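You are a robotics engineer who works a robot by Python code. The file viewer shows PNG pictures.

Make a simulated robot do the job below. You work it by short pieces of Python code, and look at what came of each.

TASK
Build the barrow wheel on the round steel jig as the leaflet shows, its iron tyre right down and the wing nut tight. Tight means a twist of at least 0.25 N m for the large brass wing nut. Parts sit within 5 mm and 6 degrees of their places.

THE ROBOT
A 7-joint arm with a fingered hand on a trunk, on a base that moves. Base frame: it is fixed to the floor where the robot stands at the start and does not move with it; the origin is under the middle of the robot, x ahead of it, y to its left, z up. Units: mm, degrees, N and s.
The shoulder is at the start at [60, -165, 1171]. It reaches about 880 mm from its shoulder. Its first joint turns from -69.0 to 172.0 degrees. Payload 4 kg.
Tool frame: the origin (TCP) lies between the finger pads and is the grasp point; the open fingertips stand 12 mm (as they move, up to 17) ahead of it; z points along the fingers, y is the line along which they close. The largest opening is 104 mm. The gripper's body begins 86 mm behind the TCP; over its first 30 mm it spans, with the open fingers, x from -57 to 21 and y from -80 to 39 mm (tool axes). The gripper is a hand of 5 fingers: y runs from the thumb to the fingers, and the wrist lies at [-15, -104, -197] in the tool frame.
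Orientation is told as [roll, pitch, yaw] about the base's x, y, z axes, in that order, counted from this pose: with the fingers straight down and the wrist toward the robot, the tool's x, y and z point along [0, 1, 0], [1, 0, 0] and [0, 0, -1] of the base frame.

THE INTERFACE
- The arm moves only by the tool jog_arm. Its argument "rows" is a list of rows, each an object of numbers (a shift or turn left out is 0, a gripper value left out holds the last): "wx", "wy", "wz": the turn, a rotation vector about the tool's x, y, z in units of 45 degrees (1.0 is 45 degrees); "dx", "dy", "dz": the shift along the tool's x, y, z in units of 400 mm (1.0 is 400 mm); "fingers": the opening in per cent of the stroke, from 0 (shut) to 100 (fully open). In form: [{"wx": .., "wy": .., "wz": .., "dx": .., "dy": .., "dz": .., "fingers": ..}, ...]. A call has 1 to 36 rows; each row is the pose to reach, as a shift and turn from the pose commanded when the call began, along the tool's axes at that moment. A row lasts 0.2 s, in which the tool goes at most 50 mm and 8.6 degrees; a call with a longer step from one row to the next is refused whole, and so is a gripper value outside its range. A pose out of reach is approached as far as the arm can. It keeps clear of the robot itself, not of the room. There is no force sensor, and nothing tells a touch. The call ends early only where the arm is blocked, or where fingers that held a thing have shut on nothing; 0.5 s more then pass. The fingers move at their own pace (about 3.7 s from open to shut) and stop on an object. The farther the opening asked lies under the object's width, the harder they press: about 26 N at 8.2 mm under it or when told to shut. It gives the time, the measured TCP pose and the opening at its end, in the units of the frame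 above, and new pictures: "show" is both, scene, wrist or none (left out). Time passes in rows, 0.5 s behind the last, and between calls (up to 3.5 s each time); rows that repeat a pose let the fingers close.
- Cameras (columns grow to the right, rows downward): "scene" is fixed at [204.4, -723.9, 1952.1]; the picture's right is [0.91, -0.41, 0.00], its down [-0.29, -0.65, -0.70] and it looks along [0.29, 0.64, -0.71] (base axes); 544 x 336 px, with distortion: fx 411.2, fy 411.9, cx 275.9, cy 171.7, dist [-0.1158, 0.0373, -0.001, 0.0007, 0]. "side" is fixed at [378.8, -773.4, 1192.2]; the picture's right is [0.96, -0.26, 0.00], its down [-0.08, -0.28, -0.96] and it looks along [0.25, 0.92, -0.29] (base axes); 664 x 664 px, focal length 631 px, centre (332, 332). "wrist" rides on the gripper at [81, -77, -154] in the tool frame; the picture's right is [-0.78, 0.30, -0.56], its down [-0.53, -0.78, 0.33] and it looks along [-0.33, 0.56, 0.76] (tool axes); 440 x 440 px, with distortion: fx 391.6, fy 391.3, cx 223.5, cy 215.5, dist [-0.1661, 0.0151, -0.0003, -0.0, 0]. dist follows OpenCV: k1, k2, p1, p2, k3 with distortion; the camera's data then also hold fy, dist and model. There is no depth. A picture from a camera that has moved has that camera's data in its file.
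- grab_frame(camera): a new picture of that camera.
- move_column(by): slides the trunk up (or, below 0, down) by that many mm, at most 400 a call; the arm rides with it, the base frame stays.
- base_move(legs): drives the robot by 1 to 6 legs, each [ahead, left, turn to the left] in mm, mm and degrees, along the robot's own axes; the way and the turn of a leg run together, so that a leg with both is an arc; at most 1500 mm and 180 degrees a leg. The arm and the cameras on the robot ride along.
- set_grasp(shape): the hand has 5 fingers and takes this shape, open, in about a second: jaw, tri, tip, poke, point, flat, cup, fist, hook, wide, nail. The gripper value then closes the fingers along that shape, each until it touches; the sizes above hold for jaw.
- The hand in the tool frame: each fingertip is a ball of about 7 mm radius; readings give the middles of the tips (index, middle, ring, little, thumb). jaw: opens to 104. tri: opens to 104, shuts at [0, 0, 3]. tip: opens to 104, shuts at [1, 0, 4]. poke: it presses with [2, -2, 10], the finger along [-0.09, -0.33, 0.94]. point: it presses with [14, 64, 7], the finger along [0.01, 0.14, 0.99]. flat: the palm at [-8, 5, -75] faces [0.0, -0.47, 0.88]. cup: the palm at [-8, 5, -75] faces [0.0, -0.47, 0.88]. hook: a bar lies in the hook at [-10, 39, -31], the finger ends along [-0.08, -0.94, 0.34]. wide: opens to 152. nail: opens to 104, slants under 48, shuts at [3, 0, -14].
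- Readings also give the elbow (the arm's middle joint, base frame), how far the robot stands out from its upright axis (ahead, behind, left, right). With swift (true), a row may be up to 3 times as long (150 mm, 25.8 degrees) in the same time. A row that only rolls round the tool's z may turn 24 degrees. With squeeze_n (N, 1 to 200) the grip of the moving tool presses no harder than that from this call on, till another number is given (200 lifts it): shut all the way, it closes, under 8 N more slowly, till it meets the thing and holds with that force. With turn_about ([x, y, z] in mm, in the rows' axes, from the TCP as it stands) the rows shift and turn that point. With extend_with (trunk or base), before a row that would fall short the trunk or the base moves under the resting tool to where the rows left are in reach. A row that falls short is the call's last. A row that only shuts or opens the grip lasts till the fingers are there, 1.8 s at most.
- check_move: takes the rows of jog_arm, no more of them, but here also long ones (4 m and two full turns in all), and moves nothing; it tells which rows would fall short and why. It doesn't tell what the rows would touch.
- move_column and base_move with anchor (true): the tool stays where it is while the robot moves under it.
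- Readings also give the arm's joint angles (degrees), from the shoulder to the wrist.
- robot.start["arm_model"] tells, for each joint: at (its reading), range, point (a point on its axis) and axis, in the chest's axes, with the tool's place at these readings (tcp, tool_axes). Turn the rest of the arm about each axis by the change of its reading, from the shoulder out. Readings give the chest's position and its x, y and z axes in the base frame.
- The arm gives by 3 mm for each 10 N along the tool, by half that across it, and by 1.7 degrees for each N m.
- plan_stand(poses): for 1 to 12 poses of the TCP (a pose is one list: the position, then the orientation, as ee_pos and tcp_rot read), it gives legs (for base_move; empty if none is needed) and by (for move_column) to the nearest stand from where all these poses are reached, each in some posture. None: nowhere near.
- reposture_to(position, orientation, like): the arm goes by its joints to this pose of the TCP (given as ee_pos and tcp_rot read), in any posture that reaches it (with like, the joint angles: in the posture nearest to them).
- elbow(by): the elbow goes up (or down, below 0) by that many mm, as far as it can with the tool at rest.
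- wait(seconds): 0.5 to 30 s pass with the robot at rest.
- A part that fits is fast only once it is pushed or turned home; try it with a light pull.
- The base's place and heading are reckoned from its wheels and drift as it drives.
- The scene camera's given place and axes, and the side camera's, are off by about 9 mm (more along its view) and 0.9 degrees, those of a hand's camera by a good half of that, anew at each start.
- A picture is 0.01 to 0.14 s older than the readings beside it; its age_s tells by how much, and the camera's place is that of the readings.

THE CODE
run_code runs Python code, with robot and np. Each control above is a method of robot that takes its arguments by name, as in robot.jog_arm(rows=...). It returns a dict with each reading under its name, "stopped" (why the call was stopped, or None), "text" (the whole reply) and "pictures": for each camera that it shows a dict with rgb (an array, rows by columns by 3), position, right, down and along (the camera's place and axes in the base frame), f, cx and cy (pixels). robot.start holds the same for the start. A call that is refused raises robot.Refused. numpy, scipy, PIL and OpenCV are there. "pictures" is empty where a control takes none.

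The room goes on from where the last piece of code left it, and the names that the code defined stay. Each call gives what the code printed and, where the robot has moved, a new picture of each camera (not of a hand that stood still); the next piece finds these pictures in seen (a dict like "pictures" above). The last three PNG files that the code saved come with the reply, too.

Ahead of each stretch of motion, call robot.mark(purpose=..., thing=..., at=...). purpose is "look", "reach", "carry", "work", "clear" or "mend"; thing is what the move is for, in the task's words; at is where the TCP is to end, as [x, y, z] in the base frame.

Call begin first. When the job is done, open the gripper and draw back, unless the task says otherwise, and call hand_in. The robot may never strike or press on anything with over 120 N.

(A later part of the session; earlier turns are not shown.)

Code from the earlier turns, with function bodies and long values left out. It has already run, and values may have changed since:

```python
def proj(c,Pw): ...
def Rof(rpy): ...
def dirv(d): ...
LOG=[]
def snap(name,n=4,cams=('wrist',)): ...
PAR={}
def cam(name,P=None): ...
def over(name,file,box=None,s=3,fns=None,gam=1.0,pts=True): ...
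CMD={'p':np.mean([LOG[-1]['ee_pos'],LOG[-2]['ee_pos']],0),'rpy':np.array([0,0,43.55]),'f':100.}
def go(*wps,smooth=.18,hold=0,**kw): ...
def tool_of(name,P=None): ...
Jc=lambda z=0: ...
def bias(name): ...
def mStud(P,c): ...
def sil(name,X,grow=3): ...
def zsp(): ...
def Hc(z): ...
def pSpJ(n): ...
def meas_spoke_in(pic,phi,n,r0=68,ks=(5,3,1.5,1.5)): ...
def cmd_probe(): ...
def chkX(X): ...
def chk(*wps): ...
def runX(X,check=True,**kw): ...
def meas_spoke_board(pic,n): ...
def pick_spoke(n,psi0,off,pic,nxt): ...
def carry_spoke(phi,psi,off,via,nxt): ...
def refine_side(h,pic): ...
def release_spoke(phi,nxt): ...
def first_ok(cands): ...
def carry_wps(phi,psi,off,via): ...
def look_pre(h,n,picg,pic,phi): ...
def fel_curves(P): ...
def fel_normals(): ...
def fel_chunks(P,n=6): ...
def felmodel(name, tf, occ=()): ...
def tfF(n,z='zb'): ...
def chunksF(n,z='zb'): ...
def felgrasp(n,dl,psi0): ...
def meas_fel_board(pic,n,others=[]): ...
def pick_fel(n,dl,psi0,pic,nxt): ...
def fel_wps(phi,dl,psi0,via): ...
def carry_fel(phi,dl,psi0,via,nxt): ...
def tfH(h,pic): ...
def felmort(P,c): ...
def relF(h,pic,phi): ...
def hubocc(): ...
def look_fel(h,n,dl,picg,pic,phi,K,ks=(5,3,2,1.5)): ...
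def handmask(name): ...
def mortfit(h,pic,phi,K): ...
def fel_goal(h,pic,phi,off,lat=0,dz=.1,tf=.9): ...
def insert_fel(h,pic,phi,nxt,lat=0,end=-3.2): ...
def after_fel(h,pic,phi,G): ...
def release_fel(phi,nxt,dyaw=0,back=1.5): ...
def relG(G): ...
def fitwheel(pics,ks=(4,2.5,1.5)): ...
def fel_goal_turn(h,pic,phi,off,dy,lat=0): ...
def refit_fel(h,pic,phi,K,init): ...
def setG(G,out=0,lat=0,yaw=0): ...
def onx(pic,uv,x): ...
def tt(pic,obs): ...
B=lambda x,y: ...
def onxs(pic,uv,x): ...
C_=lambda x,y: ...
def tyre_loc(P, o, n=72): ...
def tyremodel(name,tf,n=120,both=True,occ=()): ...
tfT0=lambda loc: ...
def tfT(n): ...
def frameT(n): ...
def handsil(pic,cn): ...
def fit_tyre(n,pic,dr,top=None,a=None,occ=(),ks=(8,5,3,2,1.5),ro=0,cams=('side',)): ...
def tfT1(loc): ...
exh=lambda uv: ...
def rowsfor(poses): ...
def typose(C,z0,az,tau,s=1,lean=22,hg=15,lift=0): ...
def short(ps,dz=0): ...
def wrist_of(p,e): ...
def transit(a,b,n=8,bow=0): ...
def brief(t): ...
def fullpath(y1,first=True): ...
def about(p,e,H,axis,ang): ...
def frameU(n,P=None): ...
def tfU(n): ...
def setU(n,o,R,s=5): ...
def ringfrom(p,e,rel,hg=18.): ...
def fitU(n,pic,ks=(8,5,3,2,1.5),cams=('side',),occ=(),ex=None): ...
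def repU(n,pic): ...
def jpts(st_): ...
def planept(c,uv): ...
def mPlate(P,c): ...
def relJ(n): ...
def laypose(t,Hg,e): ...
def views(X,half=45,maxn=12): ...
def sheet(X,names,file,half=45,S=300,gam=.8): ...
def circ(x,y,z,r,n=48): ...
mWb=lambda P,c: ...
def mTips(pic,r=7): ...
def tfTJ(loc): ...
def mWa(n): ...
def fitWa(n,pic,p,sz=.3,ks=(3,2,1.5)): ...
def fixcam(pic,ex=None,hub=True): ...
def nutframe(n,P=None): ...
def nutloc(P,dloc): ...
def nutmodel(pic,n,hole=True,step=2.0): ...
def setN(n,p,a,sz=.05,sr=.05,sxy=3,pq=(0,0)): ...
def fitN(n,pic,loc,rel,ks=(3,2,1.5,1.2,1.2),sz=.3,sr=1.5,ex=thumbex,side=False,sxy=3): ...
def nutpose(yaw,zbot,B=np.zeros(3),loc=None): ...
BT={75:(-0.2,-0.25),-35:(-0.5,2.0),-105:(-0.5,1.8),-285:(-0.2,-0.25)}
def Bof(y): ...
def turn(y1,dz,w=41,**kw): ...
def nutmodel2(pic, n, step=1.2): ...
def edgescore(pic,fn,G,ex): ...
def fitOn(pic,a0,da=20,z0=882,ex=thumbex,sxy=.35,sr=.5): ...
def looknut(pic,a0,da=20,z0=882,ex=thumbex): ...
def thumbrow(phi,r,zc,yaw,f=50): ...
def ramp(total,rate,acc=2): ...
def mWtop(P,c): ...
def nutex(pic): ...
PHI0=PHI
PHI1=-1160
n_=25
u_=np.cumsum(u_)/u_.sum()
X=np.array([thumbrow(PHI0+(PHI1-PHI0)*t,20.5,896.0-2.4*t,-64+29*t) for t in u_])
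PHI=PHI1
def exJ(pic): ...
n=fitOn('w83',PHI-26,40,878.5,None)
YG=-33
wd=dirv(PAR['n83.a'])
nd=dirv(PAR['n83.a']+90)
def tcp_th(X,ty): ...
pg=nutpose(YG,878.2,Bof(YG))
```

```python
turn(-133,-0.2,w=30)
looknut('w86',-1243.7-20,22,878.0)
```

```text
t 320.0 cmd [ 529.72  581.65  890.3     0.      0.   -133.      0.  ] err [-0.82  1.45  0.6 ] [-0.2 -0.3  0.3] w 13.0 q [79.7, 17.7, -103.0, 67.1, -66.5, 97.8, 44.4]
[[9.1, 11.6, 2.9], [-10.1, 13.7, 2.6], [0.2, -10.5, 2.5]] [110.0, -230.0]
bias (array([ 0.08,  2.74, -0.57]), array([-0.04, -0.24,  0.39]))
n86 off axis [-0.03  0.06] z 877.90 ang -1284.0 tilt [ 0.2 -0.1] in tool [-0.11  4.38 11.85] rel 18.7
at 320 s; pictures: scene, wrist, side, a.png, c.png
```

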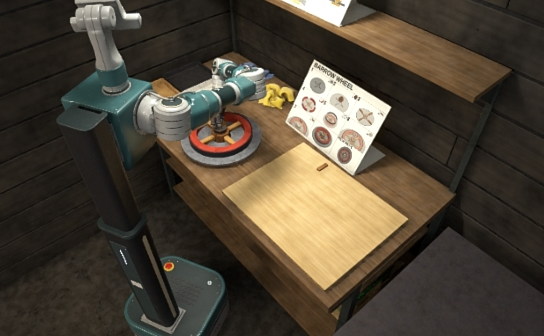

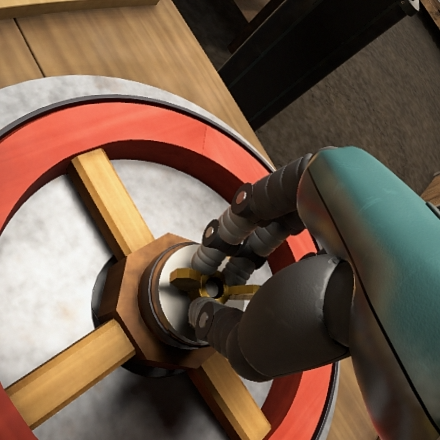

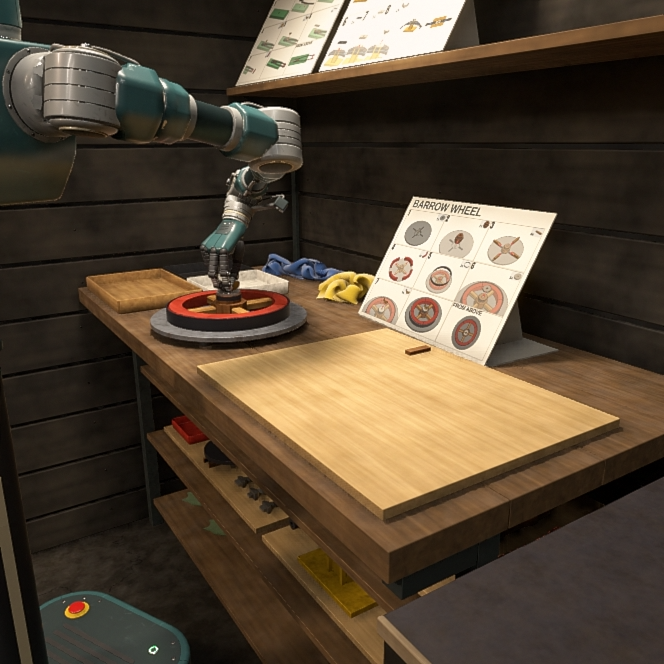

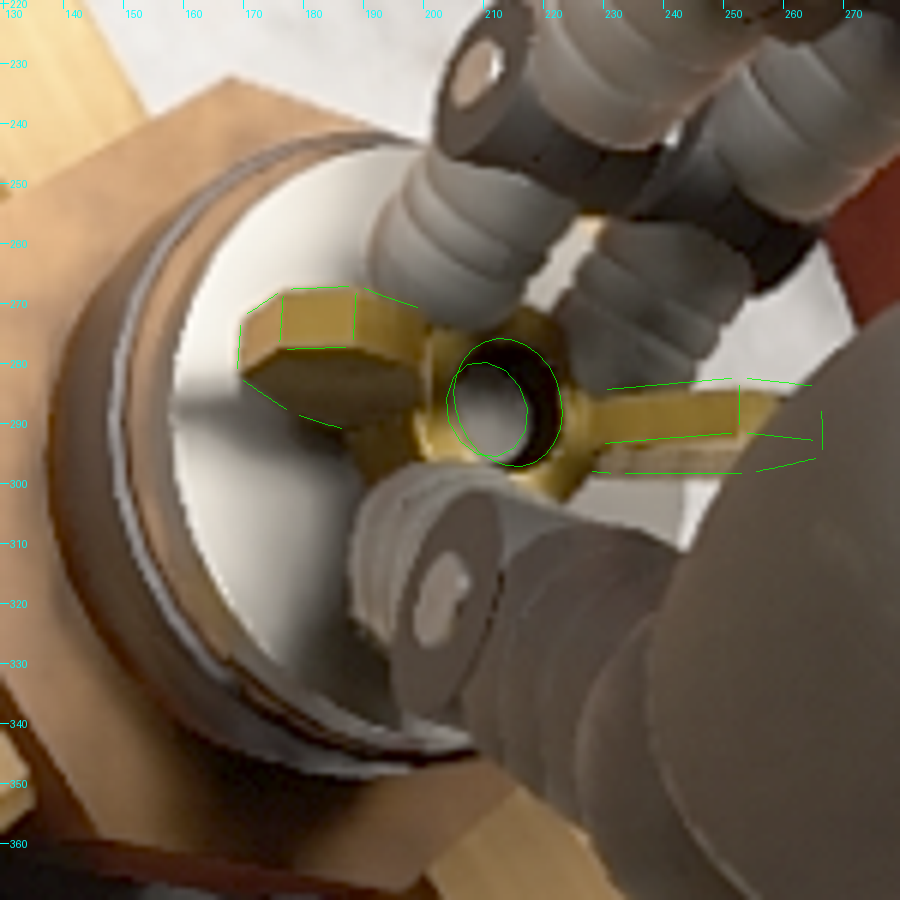

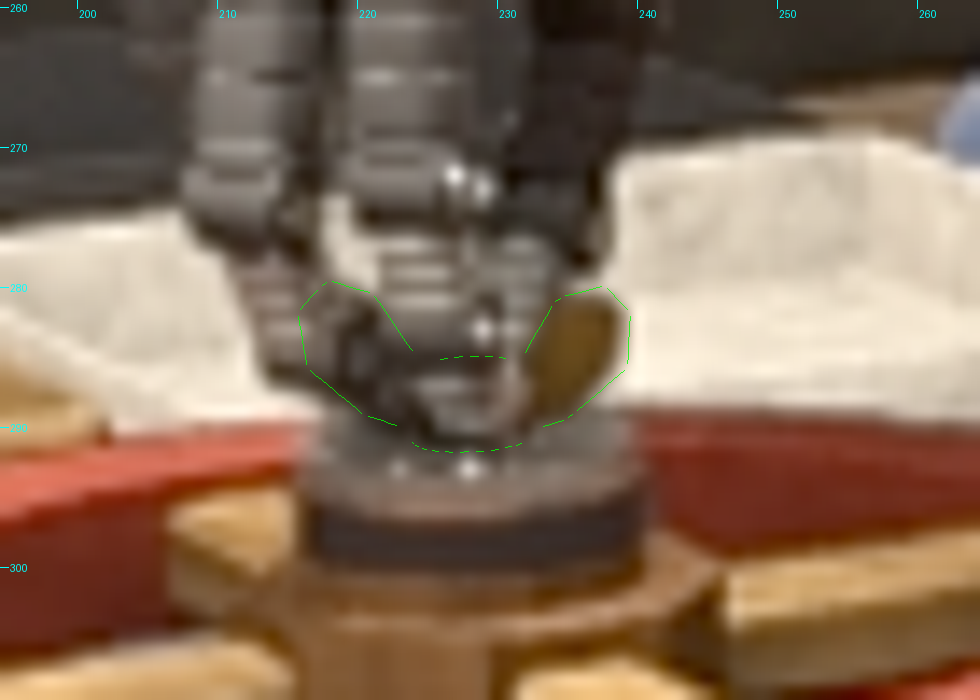

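```python
turn(-178,0.3,w=30)
looknut('w87',-1284-25,24,878.0)
```

```text
t 323.1 cmd [ 530.5   579.71  890.6     0.      0.   -178.      0.  ] err [-0.6   1.19  0.3 ] [ 0.1 -0.2  0.3] w 13.0 q [78.4, 30.4, -100.2, 76.6, -58.1, 76.4, 78.4]
[[9.1, 11.6, 2.9], [-7.3, 14.7, 3.0], [-0.9, -9.6, 1.1]] [70.0, -270.0]
bias (array([ 0.51,  1.93, -1.08]), array([ 0.08, -0.17,  0.43]))
n87 off axis [-0.05  0.09] z 877.85 ang -1318.1 tilt [0.2 0.1] in tool [ 0.21  4.29 11.67] rel 29.5
at 323 s; pictures: scene, wrist, side, a.png, c.png
```

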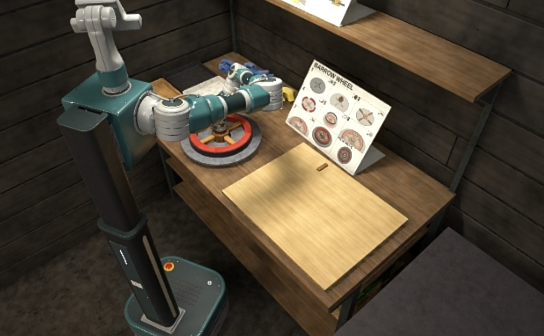

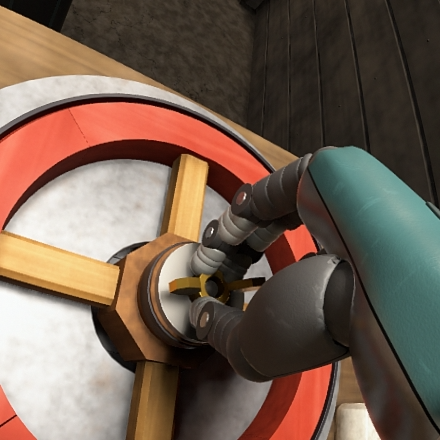

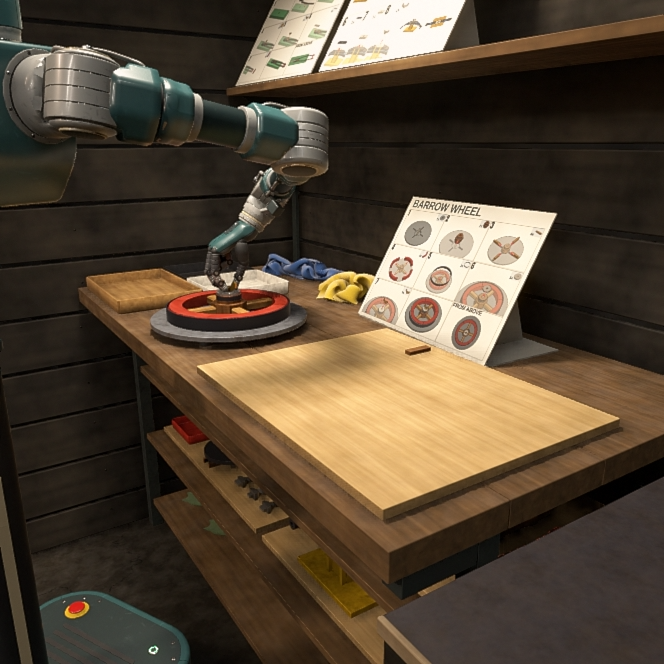

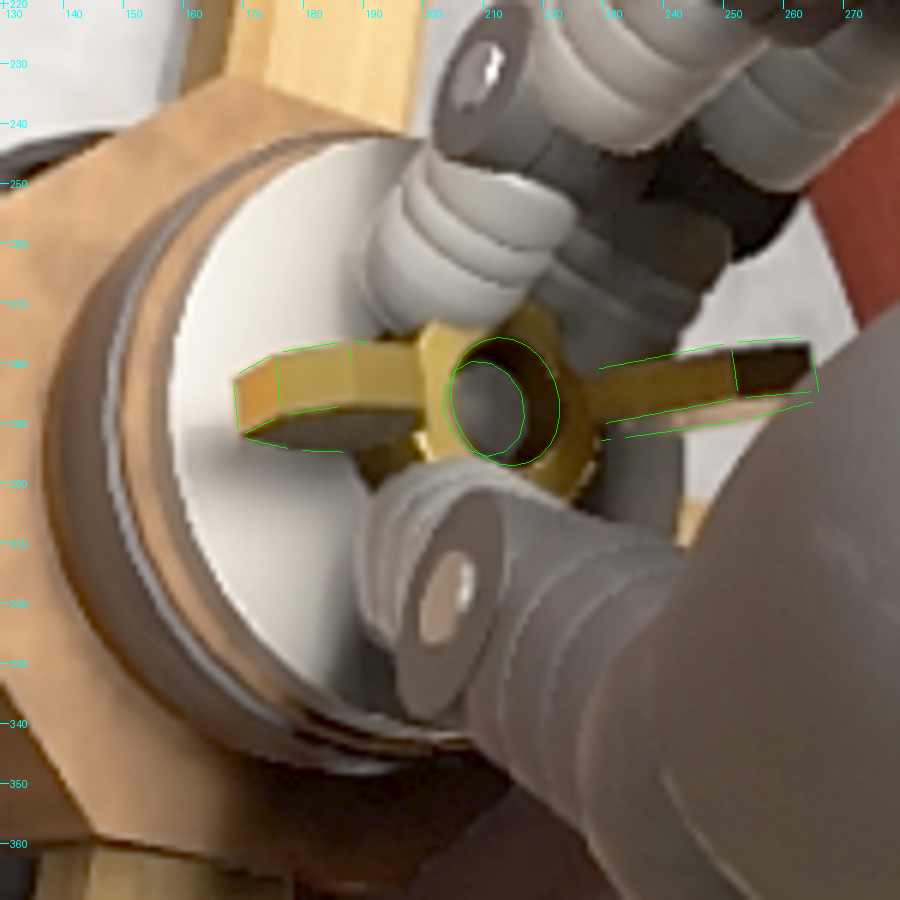

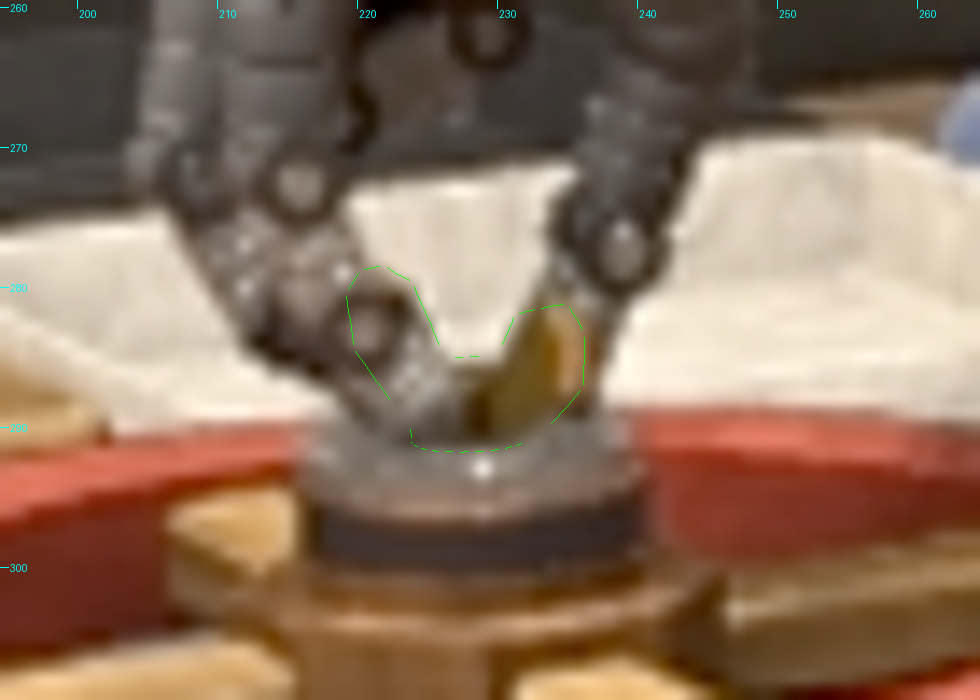

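```python
turn(-203,0,w=20)
looknut('w88',-1318-10,16,878.0)
```

```text
t 325.2 cmd [ 530.    578.62  890.6     0.      0.   -203.      0.  ] err [-1.2  -4.22  0.  ] [0.5 0.  0.7] w 13.2 q [78.2, 38.3, -100.7, 86.5, -60.0, 60.2, 99.8]
[[7.9, 9.2, 2.1], [-11.2, 15.9, 3.1], [1.9, -9.0, 1.1]] [40.0, -300.0]
bias (array([-0.63, -2.7 , -0.86]), array([0.43, 0.17, 0.92]))
n88 off axis [0.01 0.02] z 878.24 ang -1337.3 tilt [0.1 0.1] in tool [-3.96  4.43 11.46] rel 34.8
at 325 s; pictures: scene, wrist, side, a.png, c.png
```

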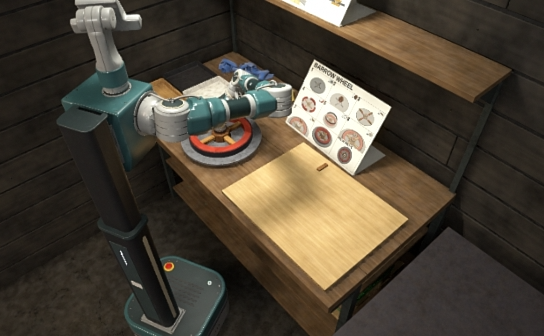

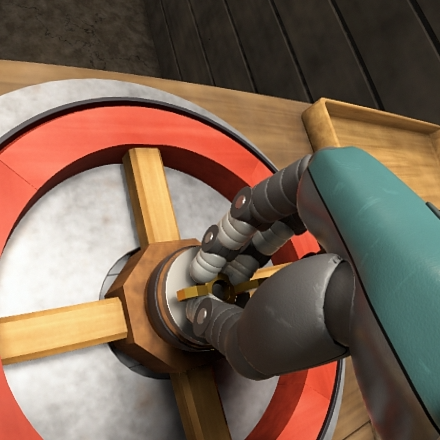

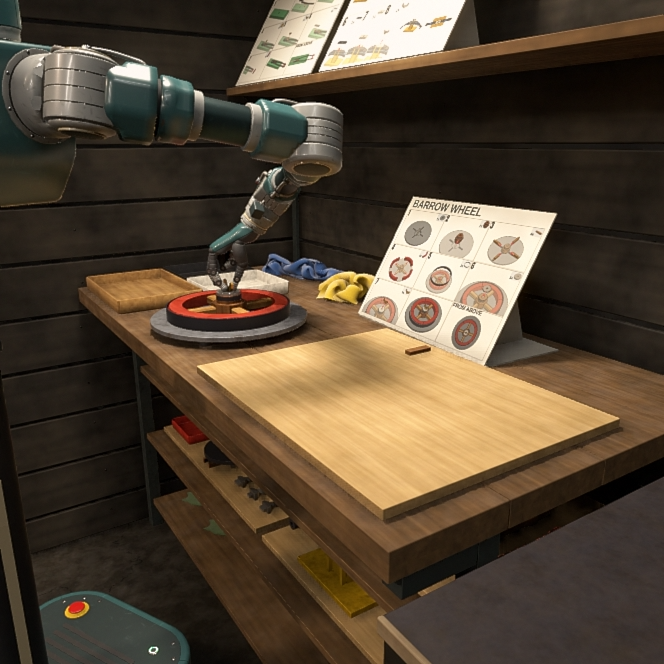

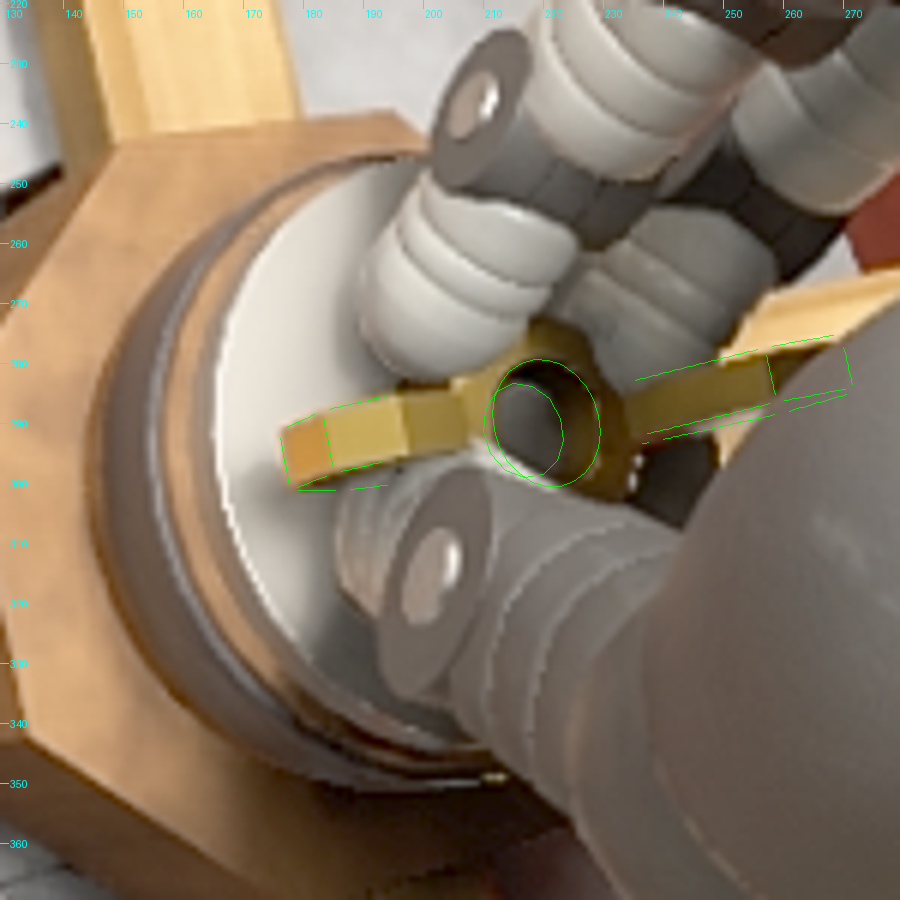

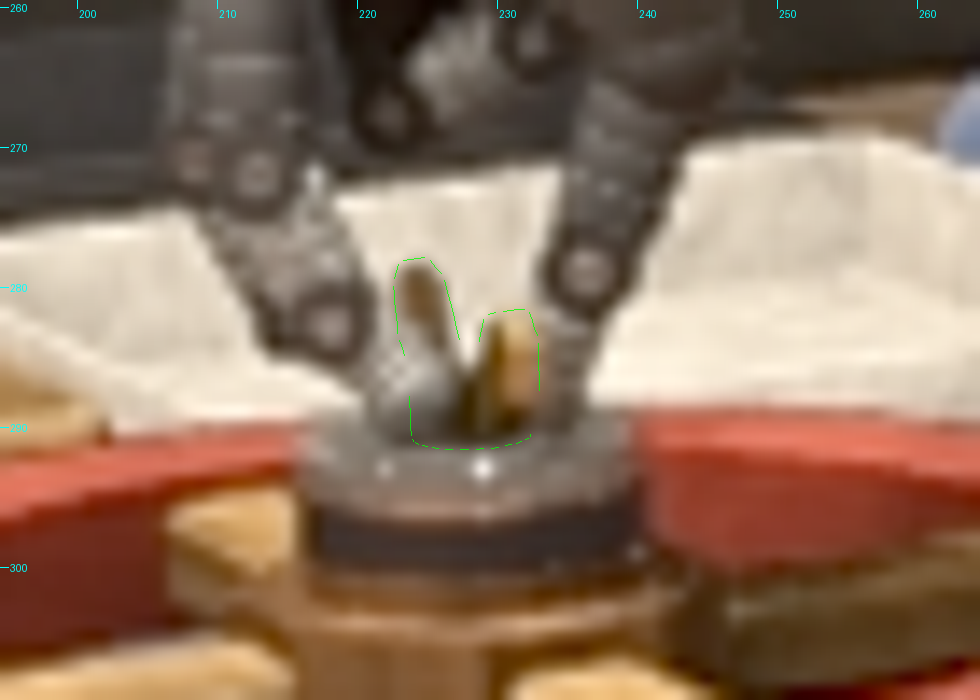

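```python
NL=np.array([-4.2,4.2,12.4]); BT[-200]=(0.2,1.2)
turn(-223,0,w=15)
looknut('w89',-1337-8,12,878.0)
```

```text
t 327.8 cmd [ 527.05  576.1   890.6     0.      0.   -223.      0.  ] err [-0.75 -1.9  -0.6 ] [ 0.1 -0.1  0.4] w 13.2 q [79.9, 44.0, -104.3, 95.9, -67.1, 44.6, 122.0]
[[7.6, 6.8, 2.1], [-7.3, 17.4, 4.3], [-2.8, -8.8, 1.3]] [20.0, -320.0]
bias (array([ 0.34, -2.01, -0.89]), array([0.15, 0.01, 0.62]))
n89 off axis [0.27 0.02] z 878.18 ang -1343.2 tilt [-0.  -0.2] in tool [-5.01  5.05 11.52] rel 49.1
at 328 s; pictures: scene, wrist, side, a.png, c.png
```

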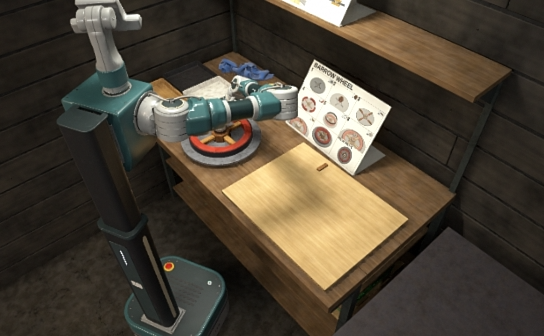

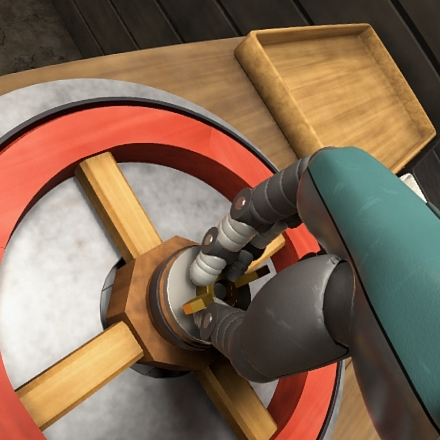

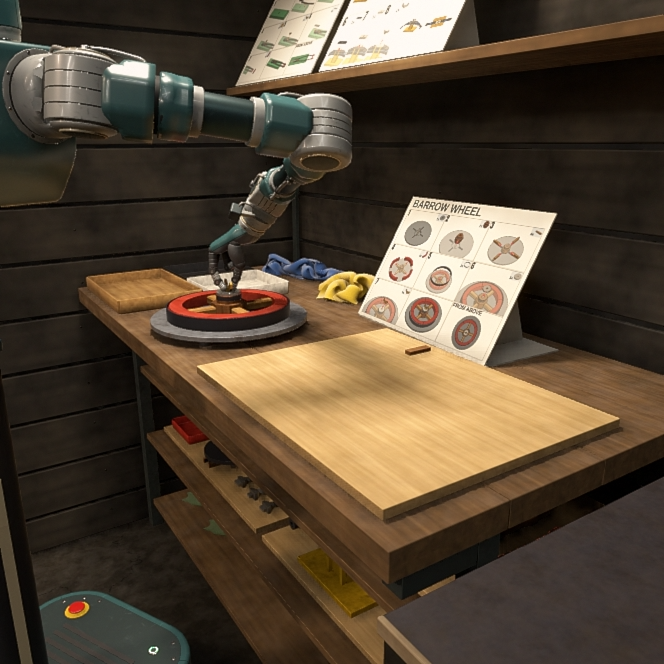

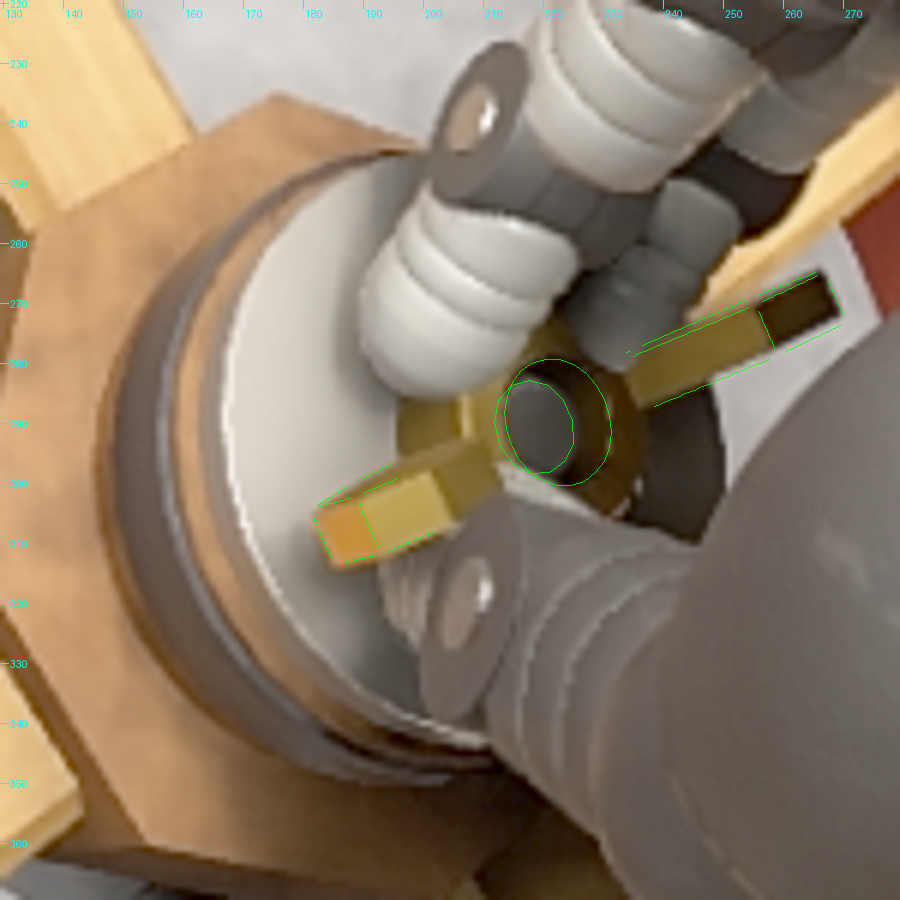

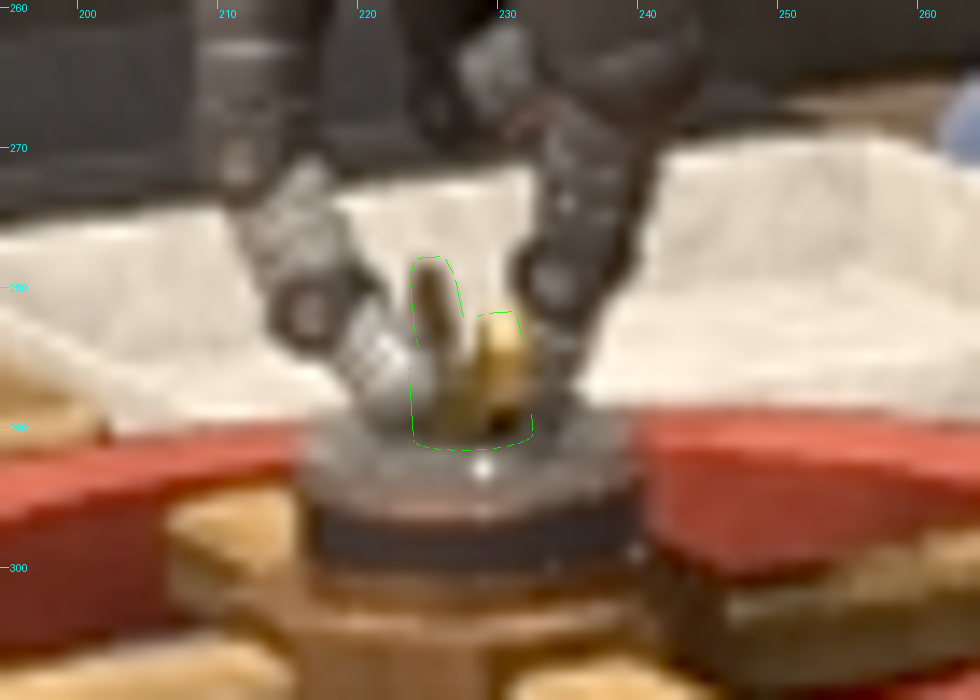

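```python
A0=PAR['n89.a']; wd=dirv(A0); pd=dirv(A0-90); YP=-178
print(A0%360,(A0-90)%360-360)
TH_=np.array([0,-33.6,3.2])
def pushp(n_,s_=19.5,h_=15.5): return Jc(878.1+h_)+s_*wd+n_*pd-Rof([0,0,YP])@TH_-np.array([.4,1.5,-.6])
robot.mark(purpose='work',thing='wing nut',at=list(map(float,pushp(5))))
go(dict(f=50,t=1.0),dict(p=pushp(-14),rpy=[0,0,YP],v=50,w=38))
def lookpush(pic,a0,da):
    snap(pic,cams=('wrist','side')); print(np.array(LOG[-1]['fingertips'])[[0,1,4]].tolist())
    fixcam(pic,exJ(pic)); n=fitOn(pic,a0,da,878.1,None)
    pt,Rt=tool_of(pic); T_=pt+Rt@np.array(LOG[-1]['fingertips'][4])-Jc(878.1); a_=PAR[n+'.a']
    print('thumb s %.1f n %.1f h %.1f'%(T_@dirv(a_),T_@dirv(a_-90),T_[2]),'| along push: camera bias %.2f, reading %.2f'%(bias(pic)[0]@pd,(np.array(LOG[-1]['ee_pos'])-CMD['p'])@pd))
    q=proj(cam(pic),Jc(888)[None])[0].astype(int); y0_=min(q[1]-70,300)
    over(pic,'a.png',(q[0]-70,y0_,q[0]+70,y0_+140),6,fns=[nutmodel2(pic,n,step=.5)],gam=.6)
    over(pic+'_side','c.png',(195,260,265,310),14,fns=[nutmodel(pic+'_side',n,step=.5,hole=False)],gam=.7)
lookpush('w90',A0,8)
```

```text
96.75599881349808 -353.2440011865019
t 332.9 cmd [ 476.57  596.19  897.4     0.      0.   -178.     50.  ] err [ 8.23 -2.99  1.  ] [ 0.2  0.6 -0.8] w 60.4 q [79.0, 28.3, -100.0, 83.3, -60.5, 71.8, 87.7]
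[[9.3, 33.4, 3.6], [-7.0, 32.4, 3.3], [5.2, -44.6, 2.8]]
bias (array([10.82, -3.67,  0.73]), array([ 0.18,  0.99, -0.92]))
n90 off axis [-0.18  0.1 ] z 878.09 ang -1342.0 tilt [0.1 0.4] in tool [ 11.95 -38.61  20.74] rel 6.9
thumb s 6.2 n 6.3 h 18.0 | along push: camera bias 10.31, reading 7.82
at 333 s; pictures: scene, wrist, side, a.png, c.png
```

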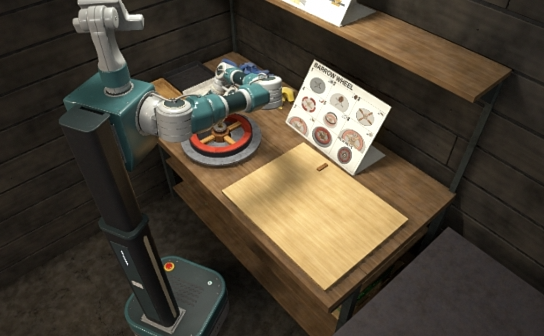

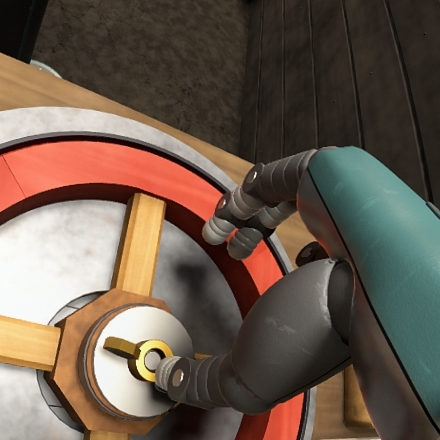

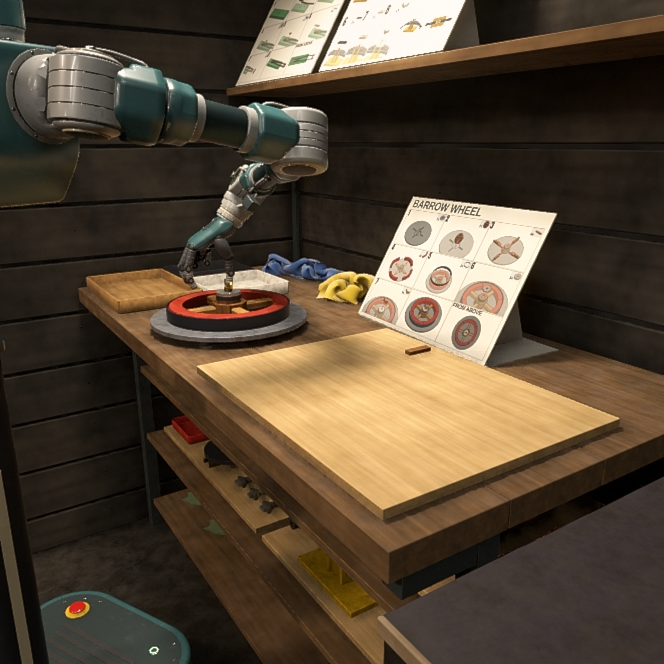

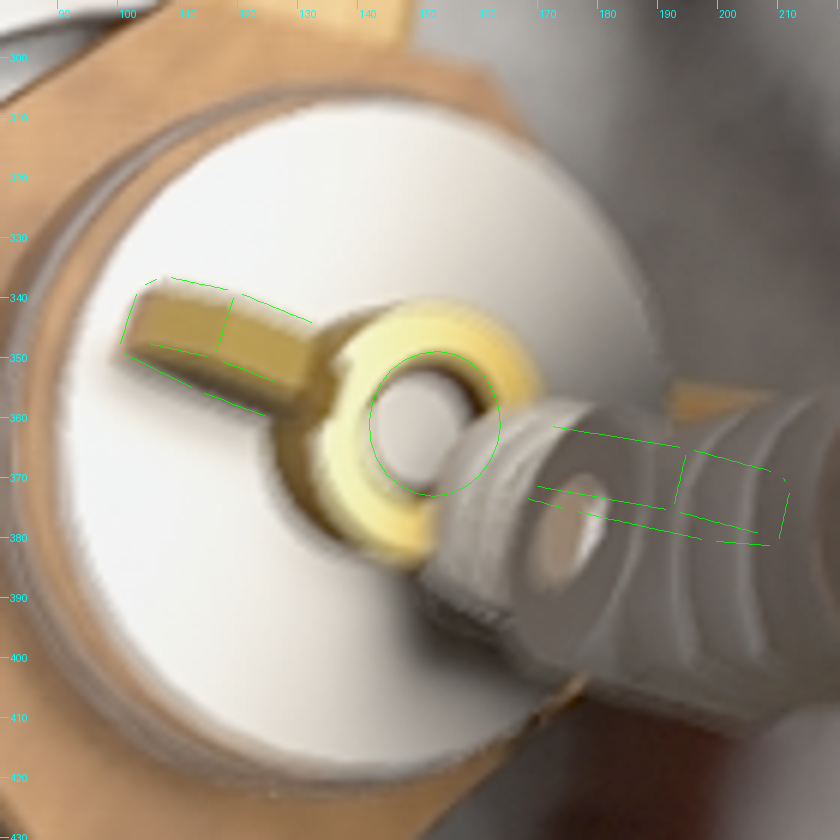

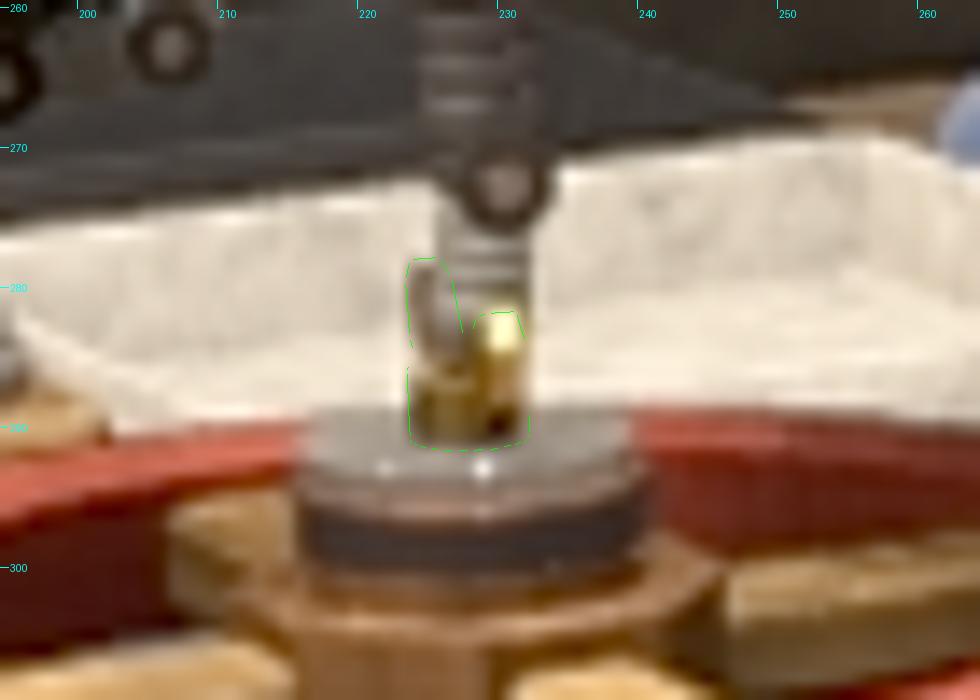

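```python
A0=PAR['n89.a']; wd=dirv(A0+180); pd=dirv(A0+90)
print(wd,pd,Rof([0,0,YP])[:,1],pushp(-20,0),pushp(-14),CMD['p'])
assert pd@Rof([0,0,YP])[:,1]>.98
robot.mark(purpose='mend',thing='wing nut',at=list(map(float,pushp(-14))))
go(dict(p=pushp(-21,3),v=45),dict(p=pushp(-14),v=35))
lookpush('w91',A0,10)
```

```text
[ 0.12 -0.99  0.  ] [-0.99 -0.12  0.  ] [-1.   -0.03  0.  ] [512.63 580.83 897.4 ] [508.96 560.76 897.4 ] [476.57 596.19 897.4 ]
t 336.2 cmd [ 508.96  560.76  897.4     0.      0.   -178.     50.  ] err [-0.06  1.34 -0.2 ] [-0.2  0.   0. ] w 49.8 q [79.8, 34.1, -101.3, 85.5, -58.7, 73.1, 82.8]
[[9.3, 33.4, 3.6], [-7.0, 32.4, 3.3], [5.8, -31.5, 2.2]]
bias (array([ 0.78,  1.46, -0.3 ]), array([-0.2 , -0.04,  0.01]))
n91 off axis [0. 0.] z 878.50 ang -1341.2 tilt [0 0] in tool [-18.26 -17.67  18.65] rel 6.7
thumb s -25.6 n 10.9 h 16.8 | along push: camera bias -0.94, reading -0.10
at 336 s; pictures: scene, wrist, side, a.png, c.png
```

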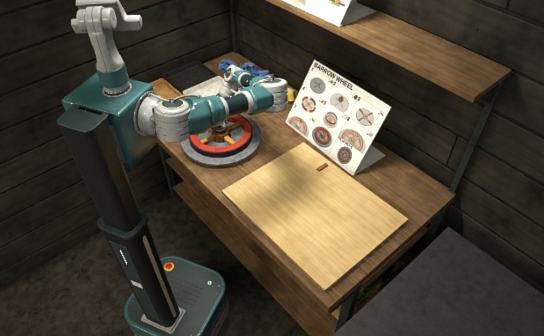

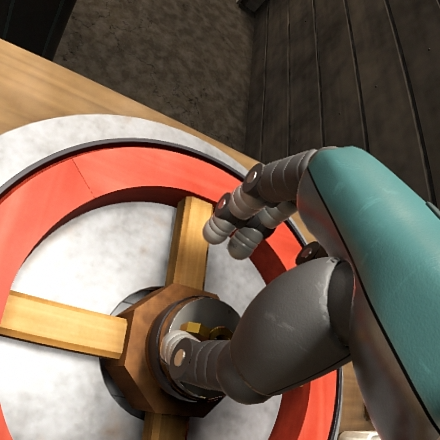

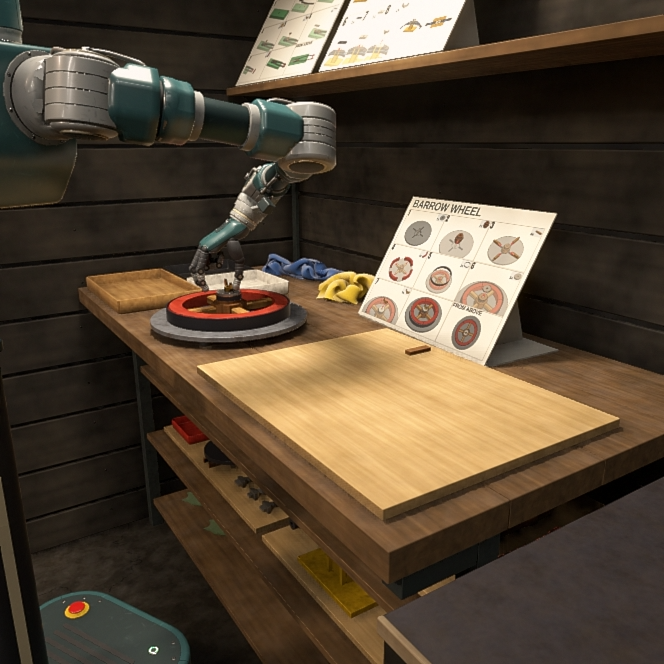

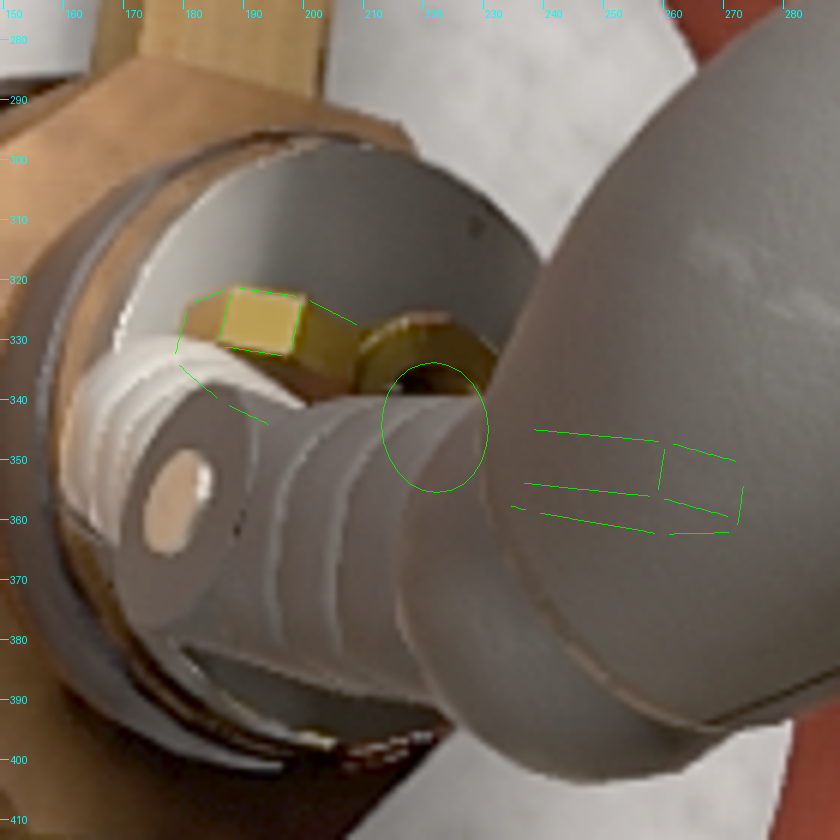

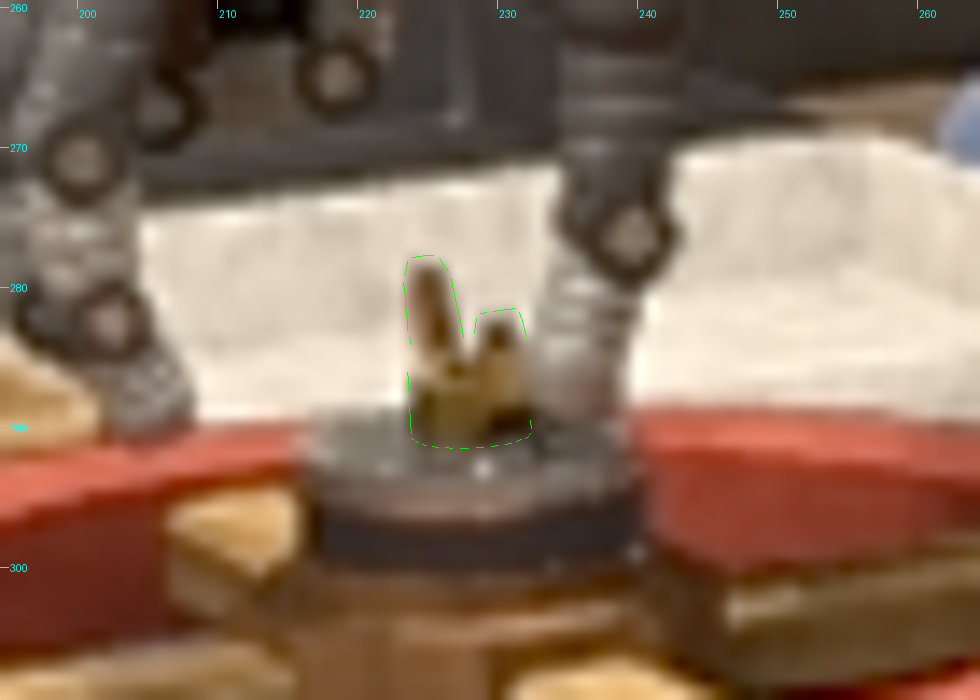

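```python
robot.mark(purpose='work',thing='wing nut',at=list(map(float,pushp(-4,13.5))))
go(dict(p=pushp(-15,13.5,14.5),v=20),dict(p=pushp(-4,13.5,14.5),v=10))
lookpush('w92',-1341-8,14)
```

```text
t 338.9 cmd [ 498.33  565.54  896.4     0.      0.   -178.     50.  ] err [ 2.37  1.46 -0.7 ] [-0.2  0.1 -0.1] w 54.2 q [79.7, 33.3, -101.4, 86.1, -59.2, 72.1, 84.2]
[[9.3, 33.4, 3.6], [-7.0, 32.4, 3.3], [0.3, -37.0, 2.4]]
bias (array([ 3.1 ,  1.12, -0.94]), array([-0.19,  0.19, -0.09]))
n92 off axis [-0.04 -0.03] z 878.47 ang -1341.4 tilt [0.1 0.1] in tool [-13.55 -25.68  17.12] rel 6.7
thumb s -15.1 n 9.5 h 15.1 | along push: camera bias -3.21, reading -2.53
at 339 s; pictures: scene, wrist, side, a.png, c.png
```

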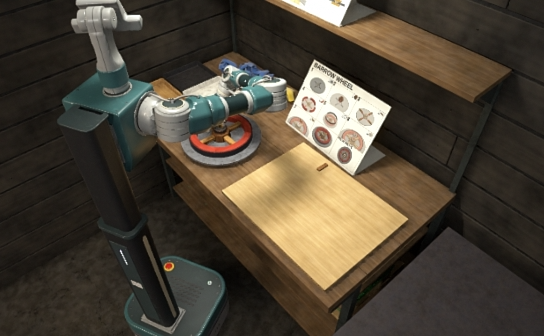

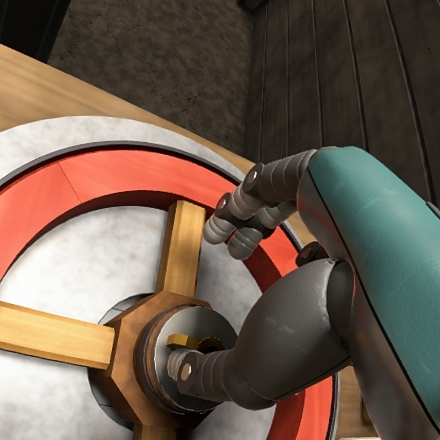

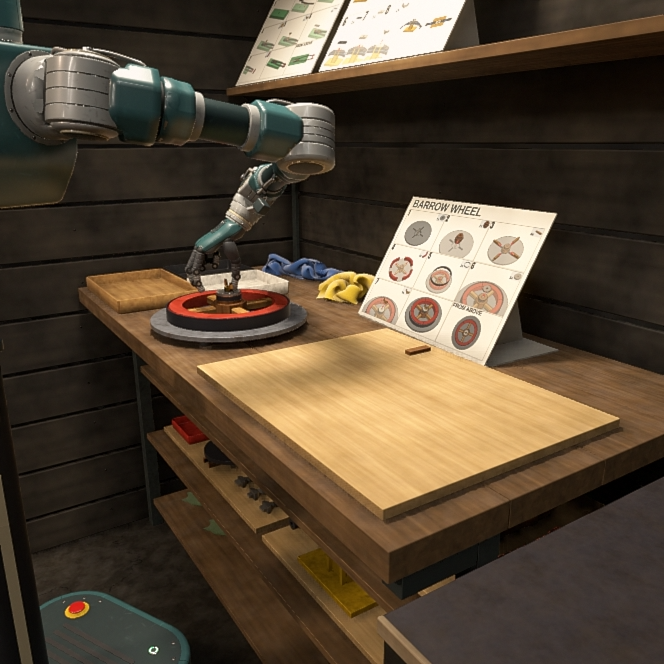

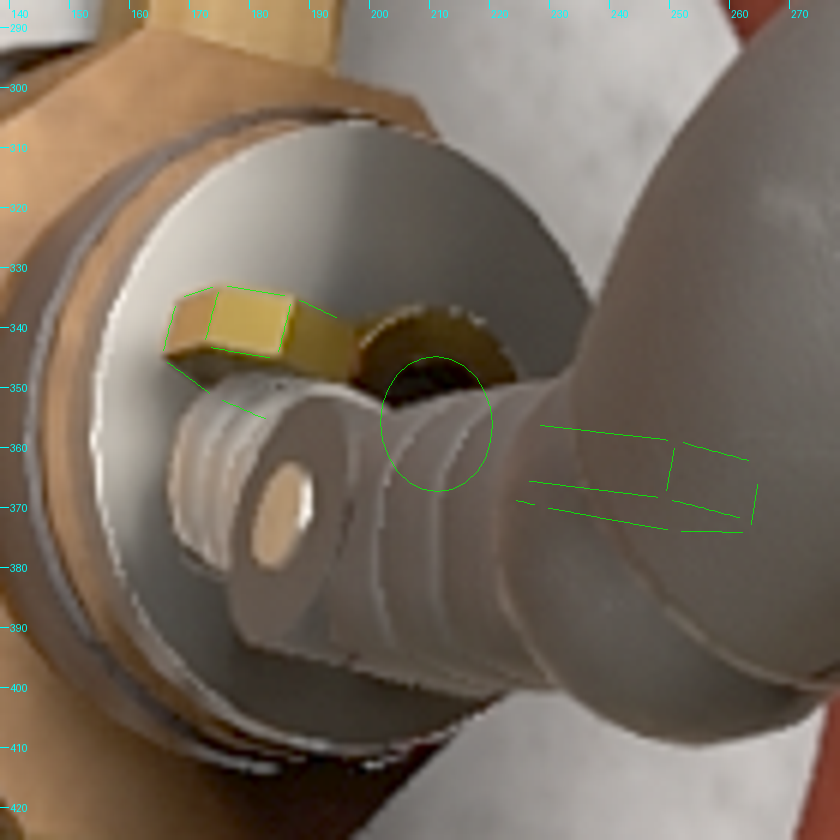

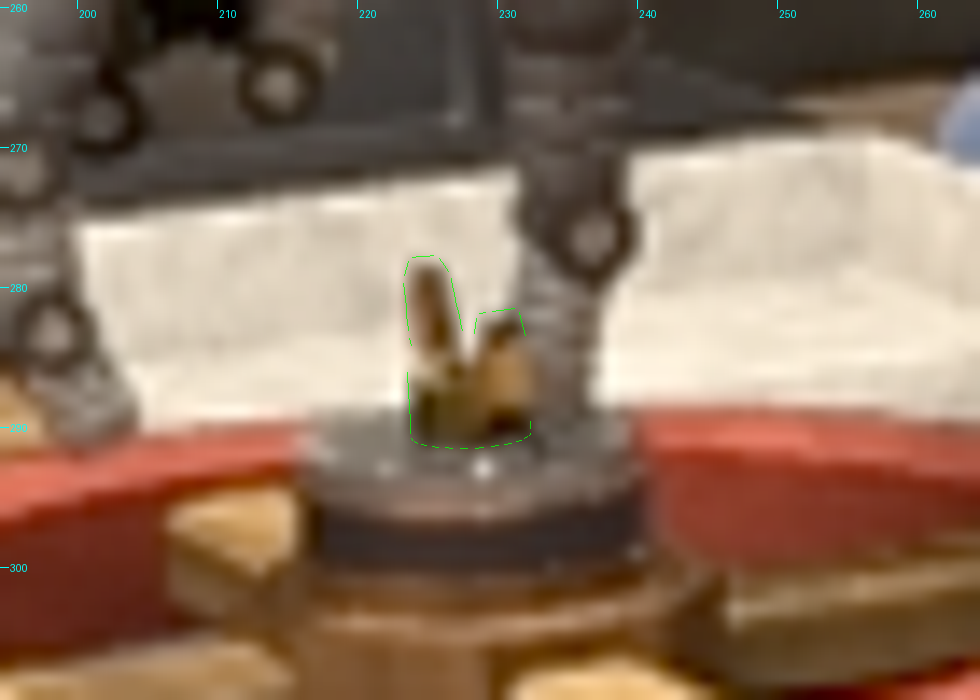

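```python
go(dict(p=pushp(4,15.5,14.5),v=7))
lookpush('w93',-1341-8,14)
```

```text
t 341.4 cmd [ 490.62  562.61  896.4     0.      0.   -178.     50.  ] err [6.28 2.09 0.2 ] [-0.4  0.4 -0.3] w 55.5 q [79.9, 33.7, -101.6, 87.8, -60.0, 71.1, 85.4]
[[9.3, 33.4, 3.6], [-7.0, 32.4, 3.3], [-1.7, -38.6, 2.2]]
bias (array([ 7.93,  2.79, -1.06]), array([-0.29,  0.54, -0.12]))
n93 off axis [-0.02  0.02] z 878.46 ang -1341.6 tilt [0.  0.2] in tool [-14.75 -28.52  17.23] rel 6.6
thumb s -14.2 n 8.4 h 15.4 | along push: camera bias -8.21, reading -6.49
at 341 s; pictures: scene, wrist, side, a.png, c.png
```

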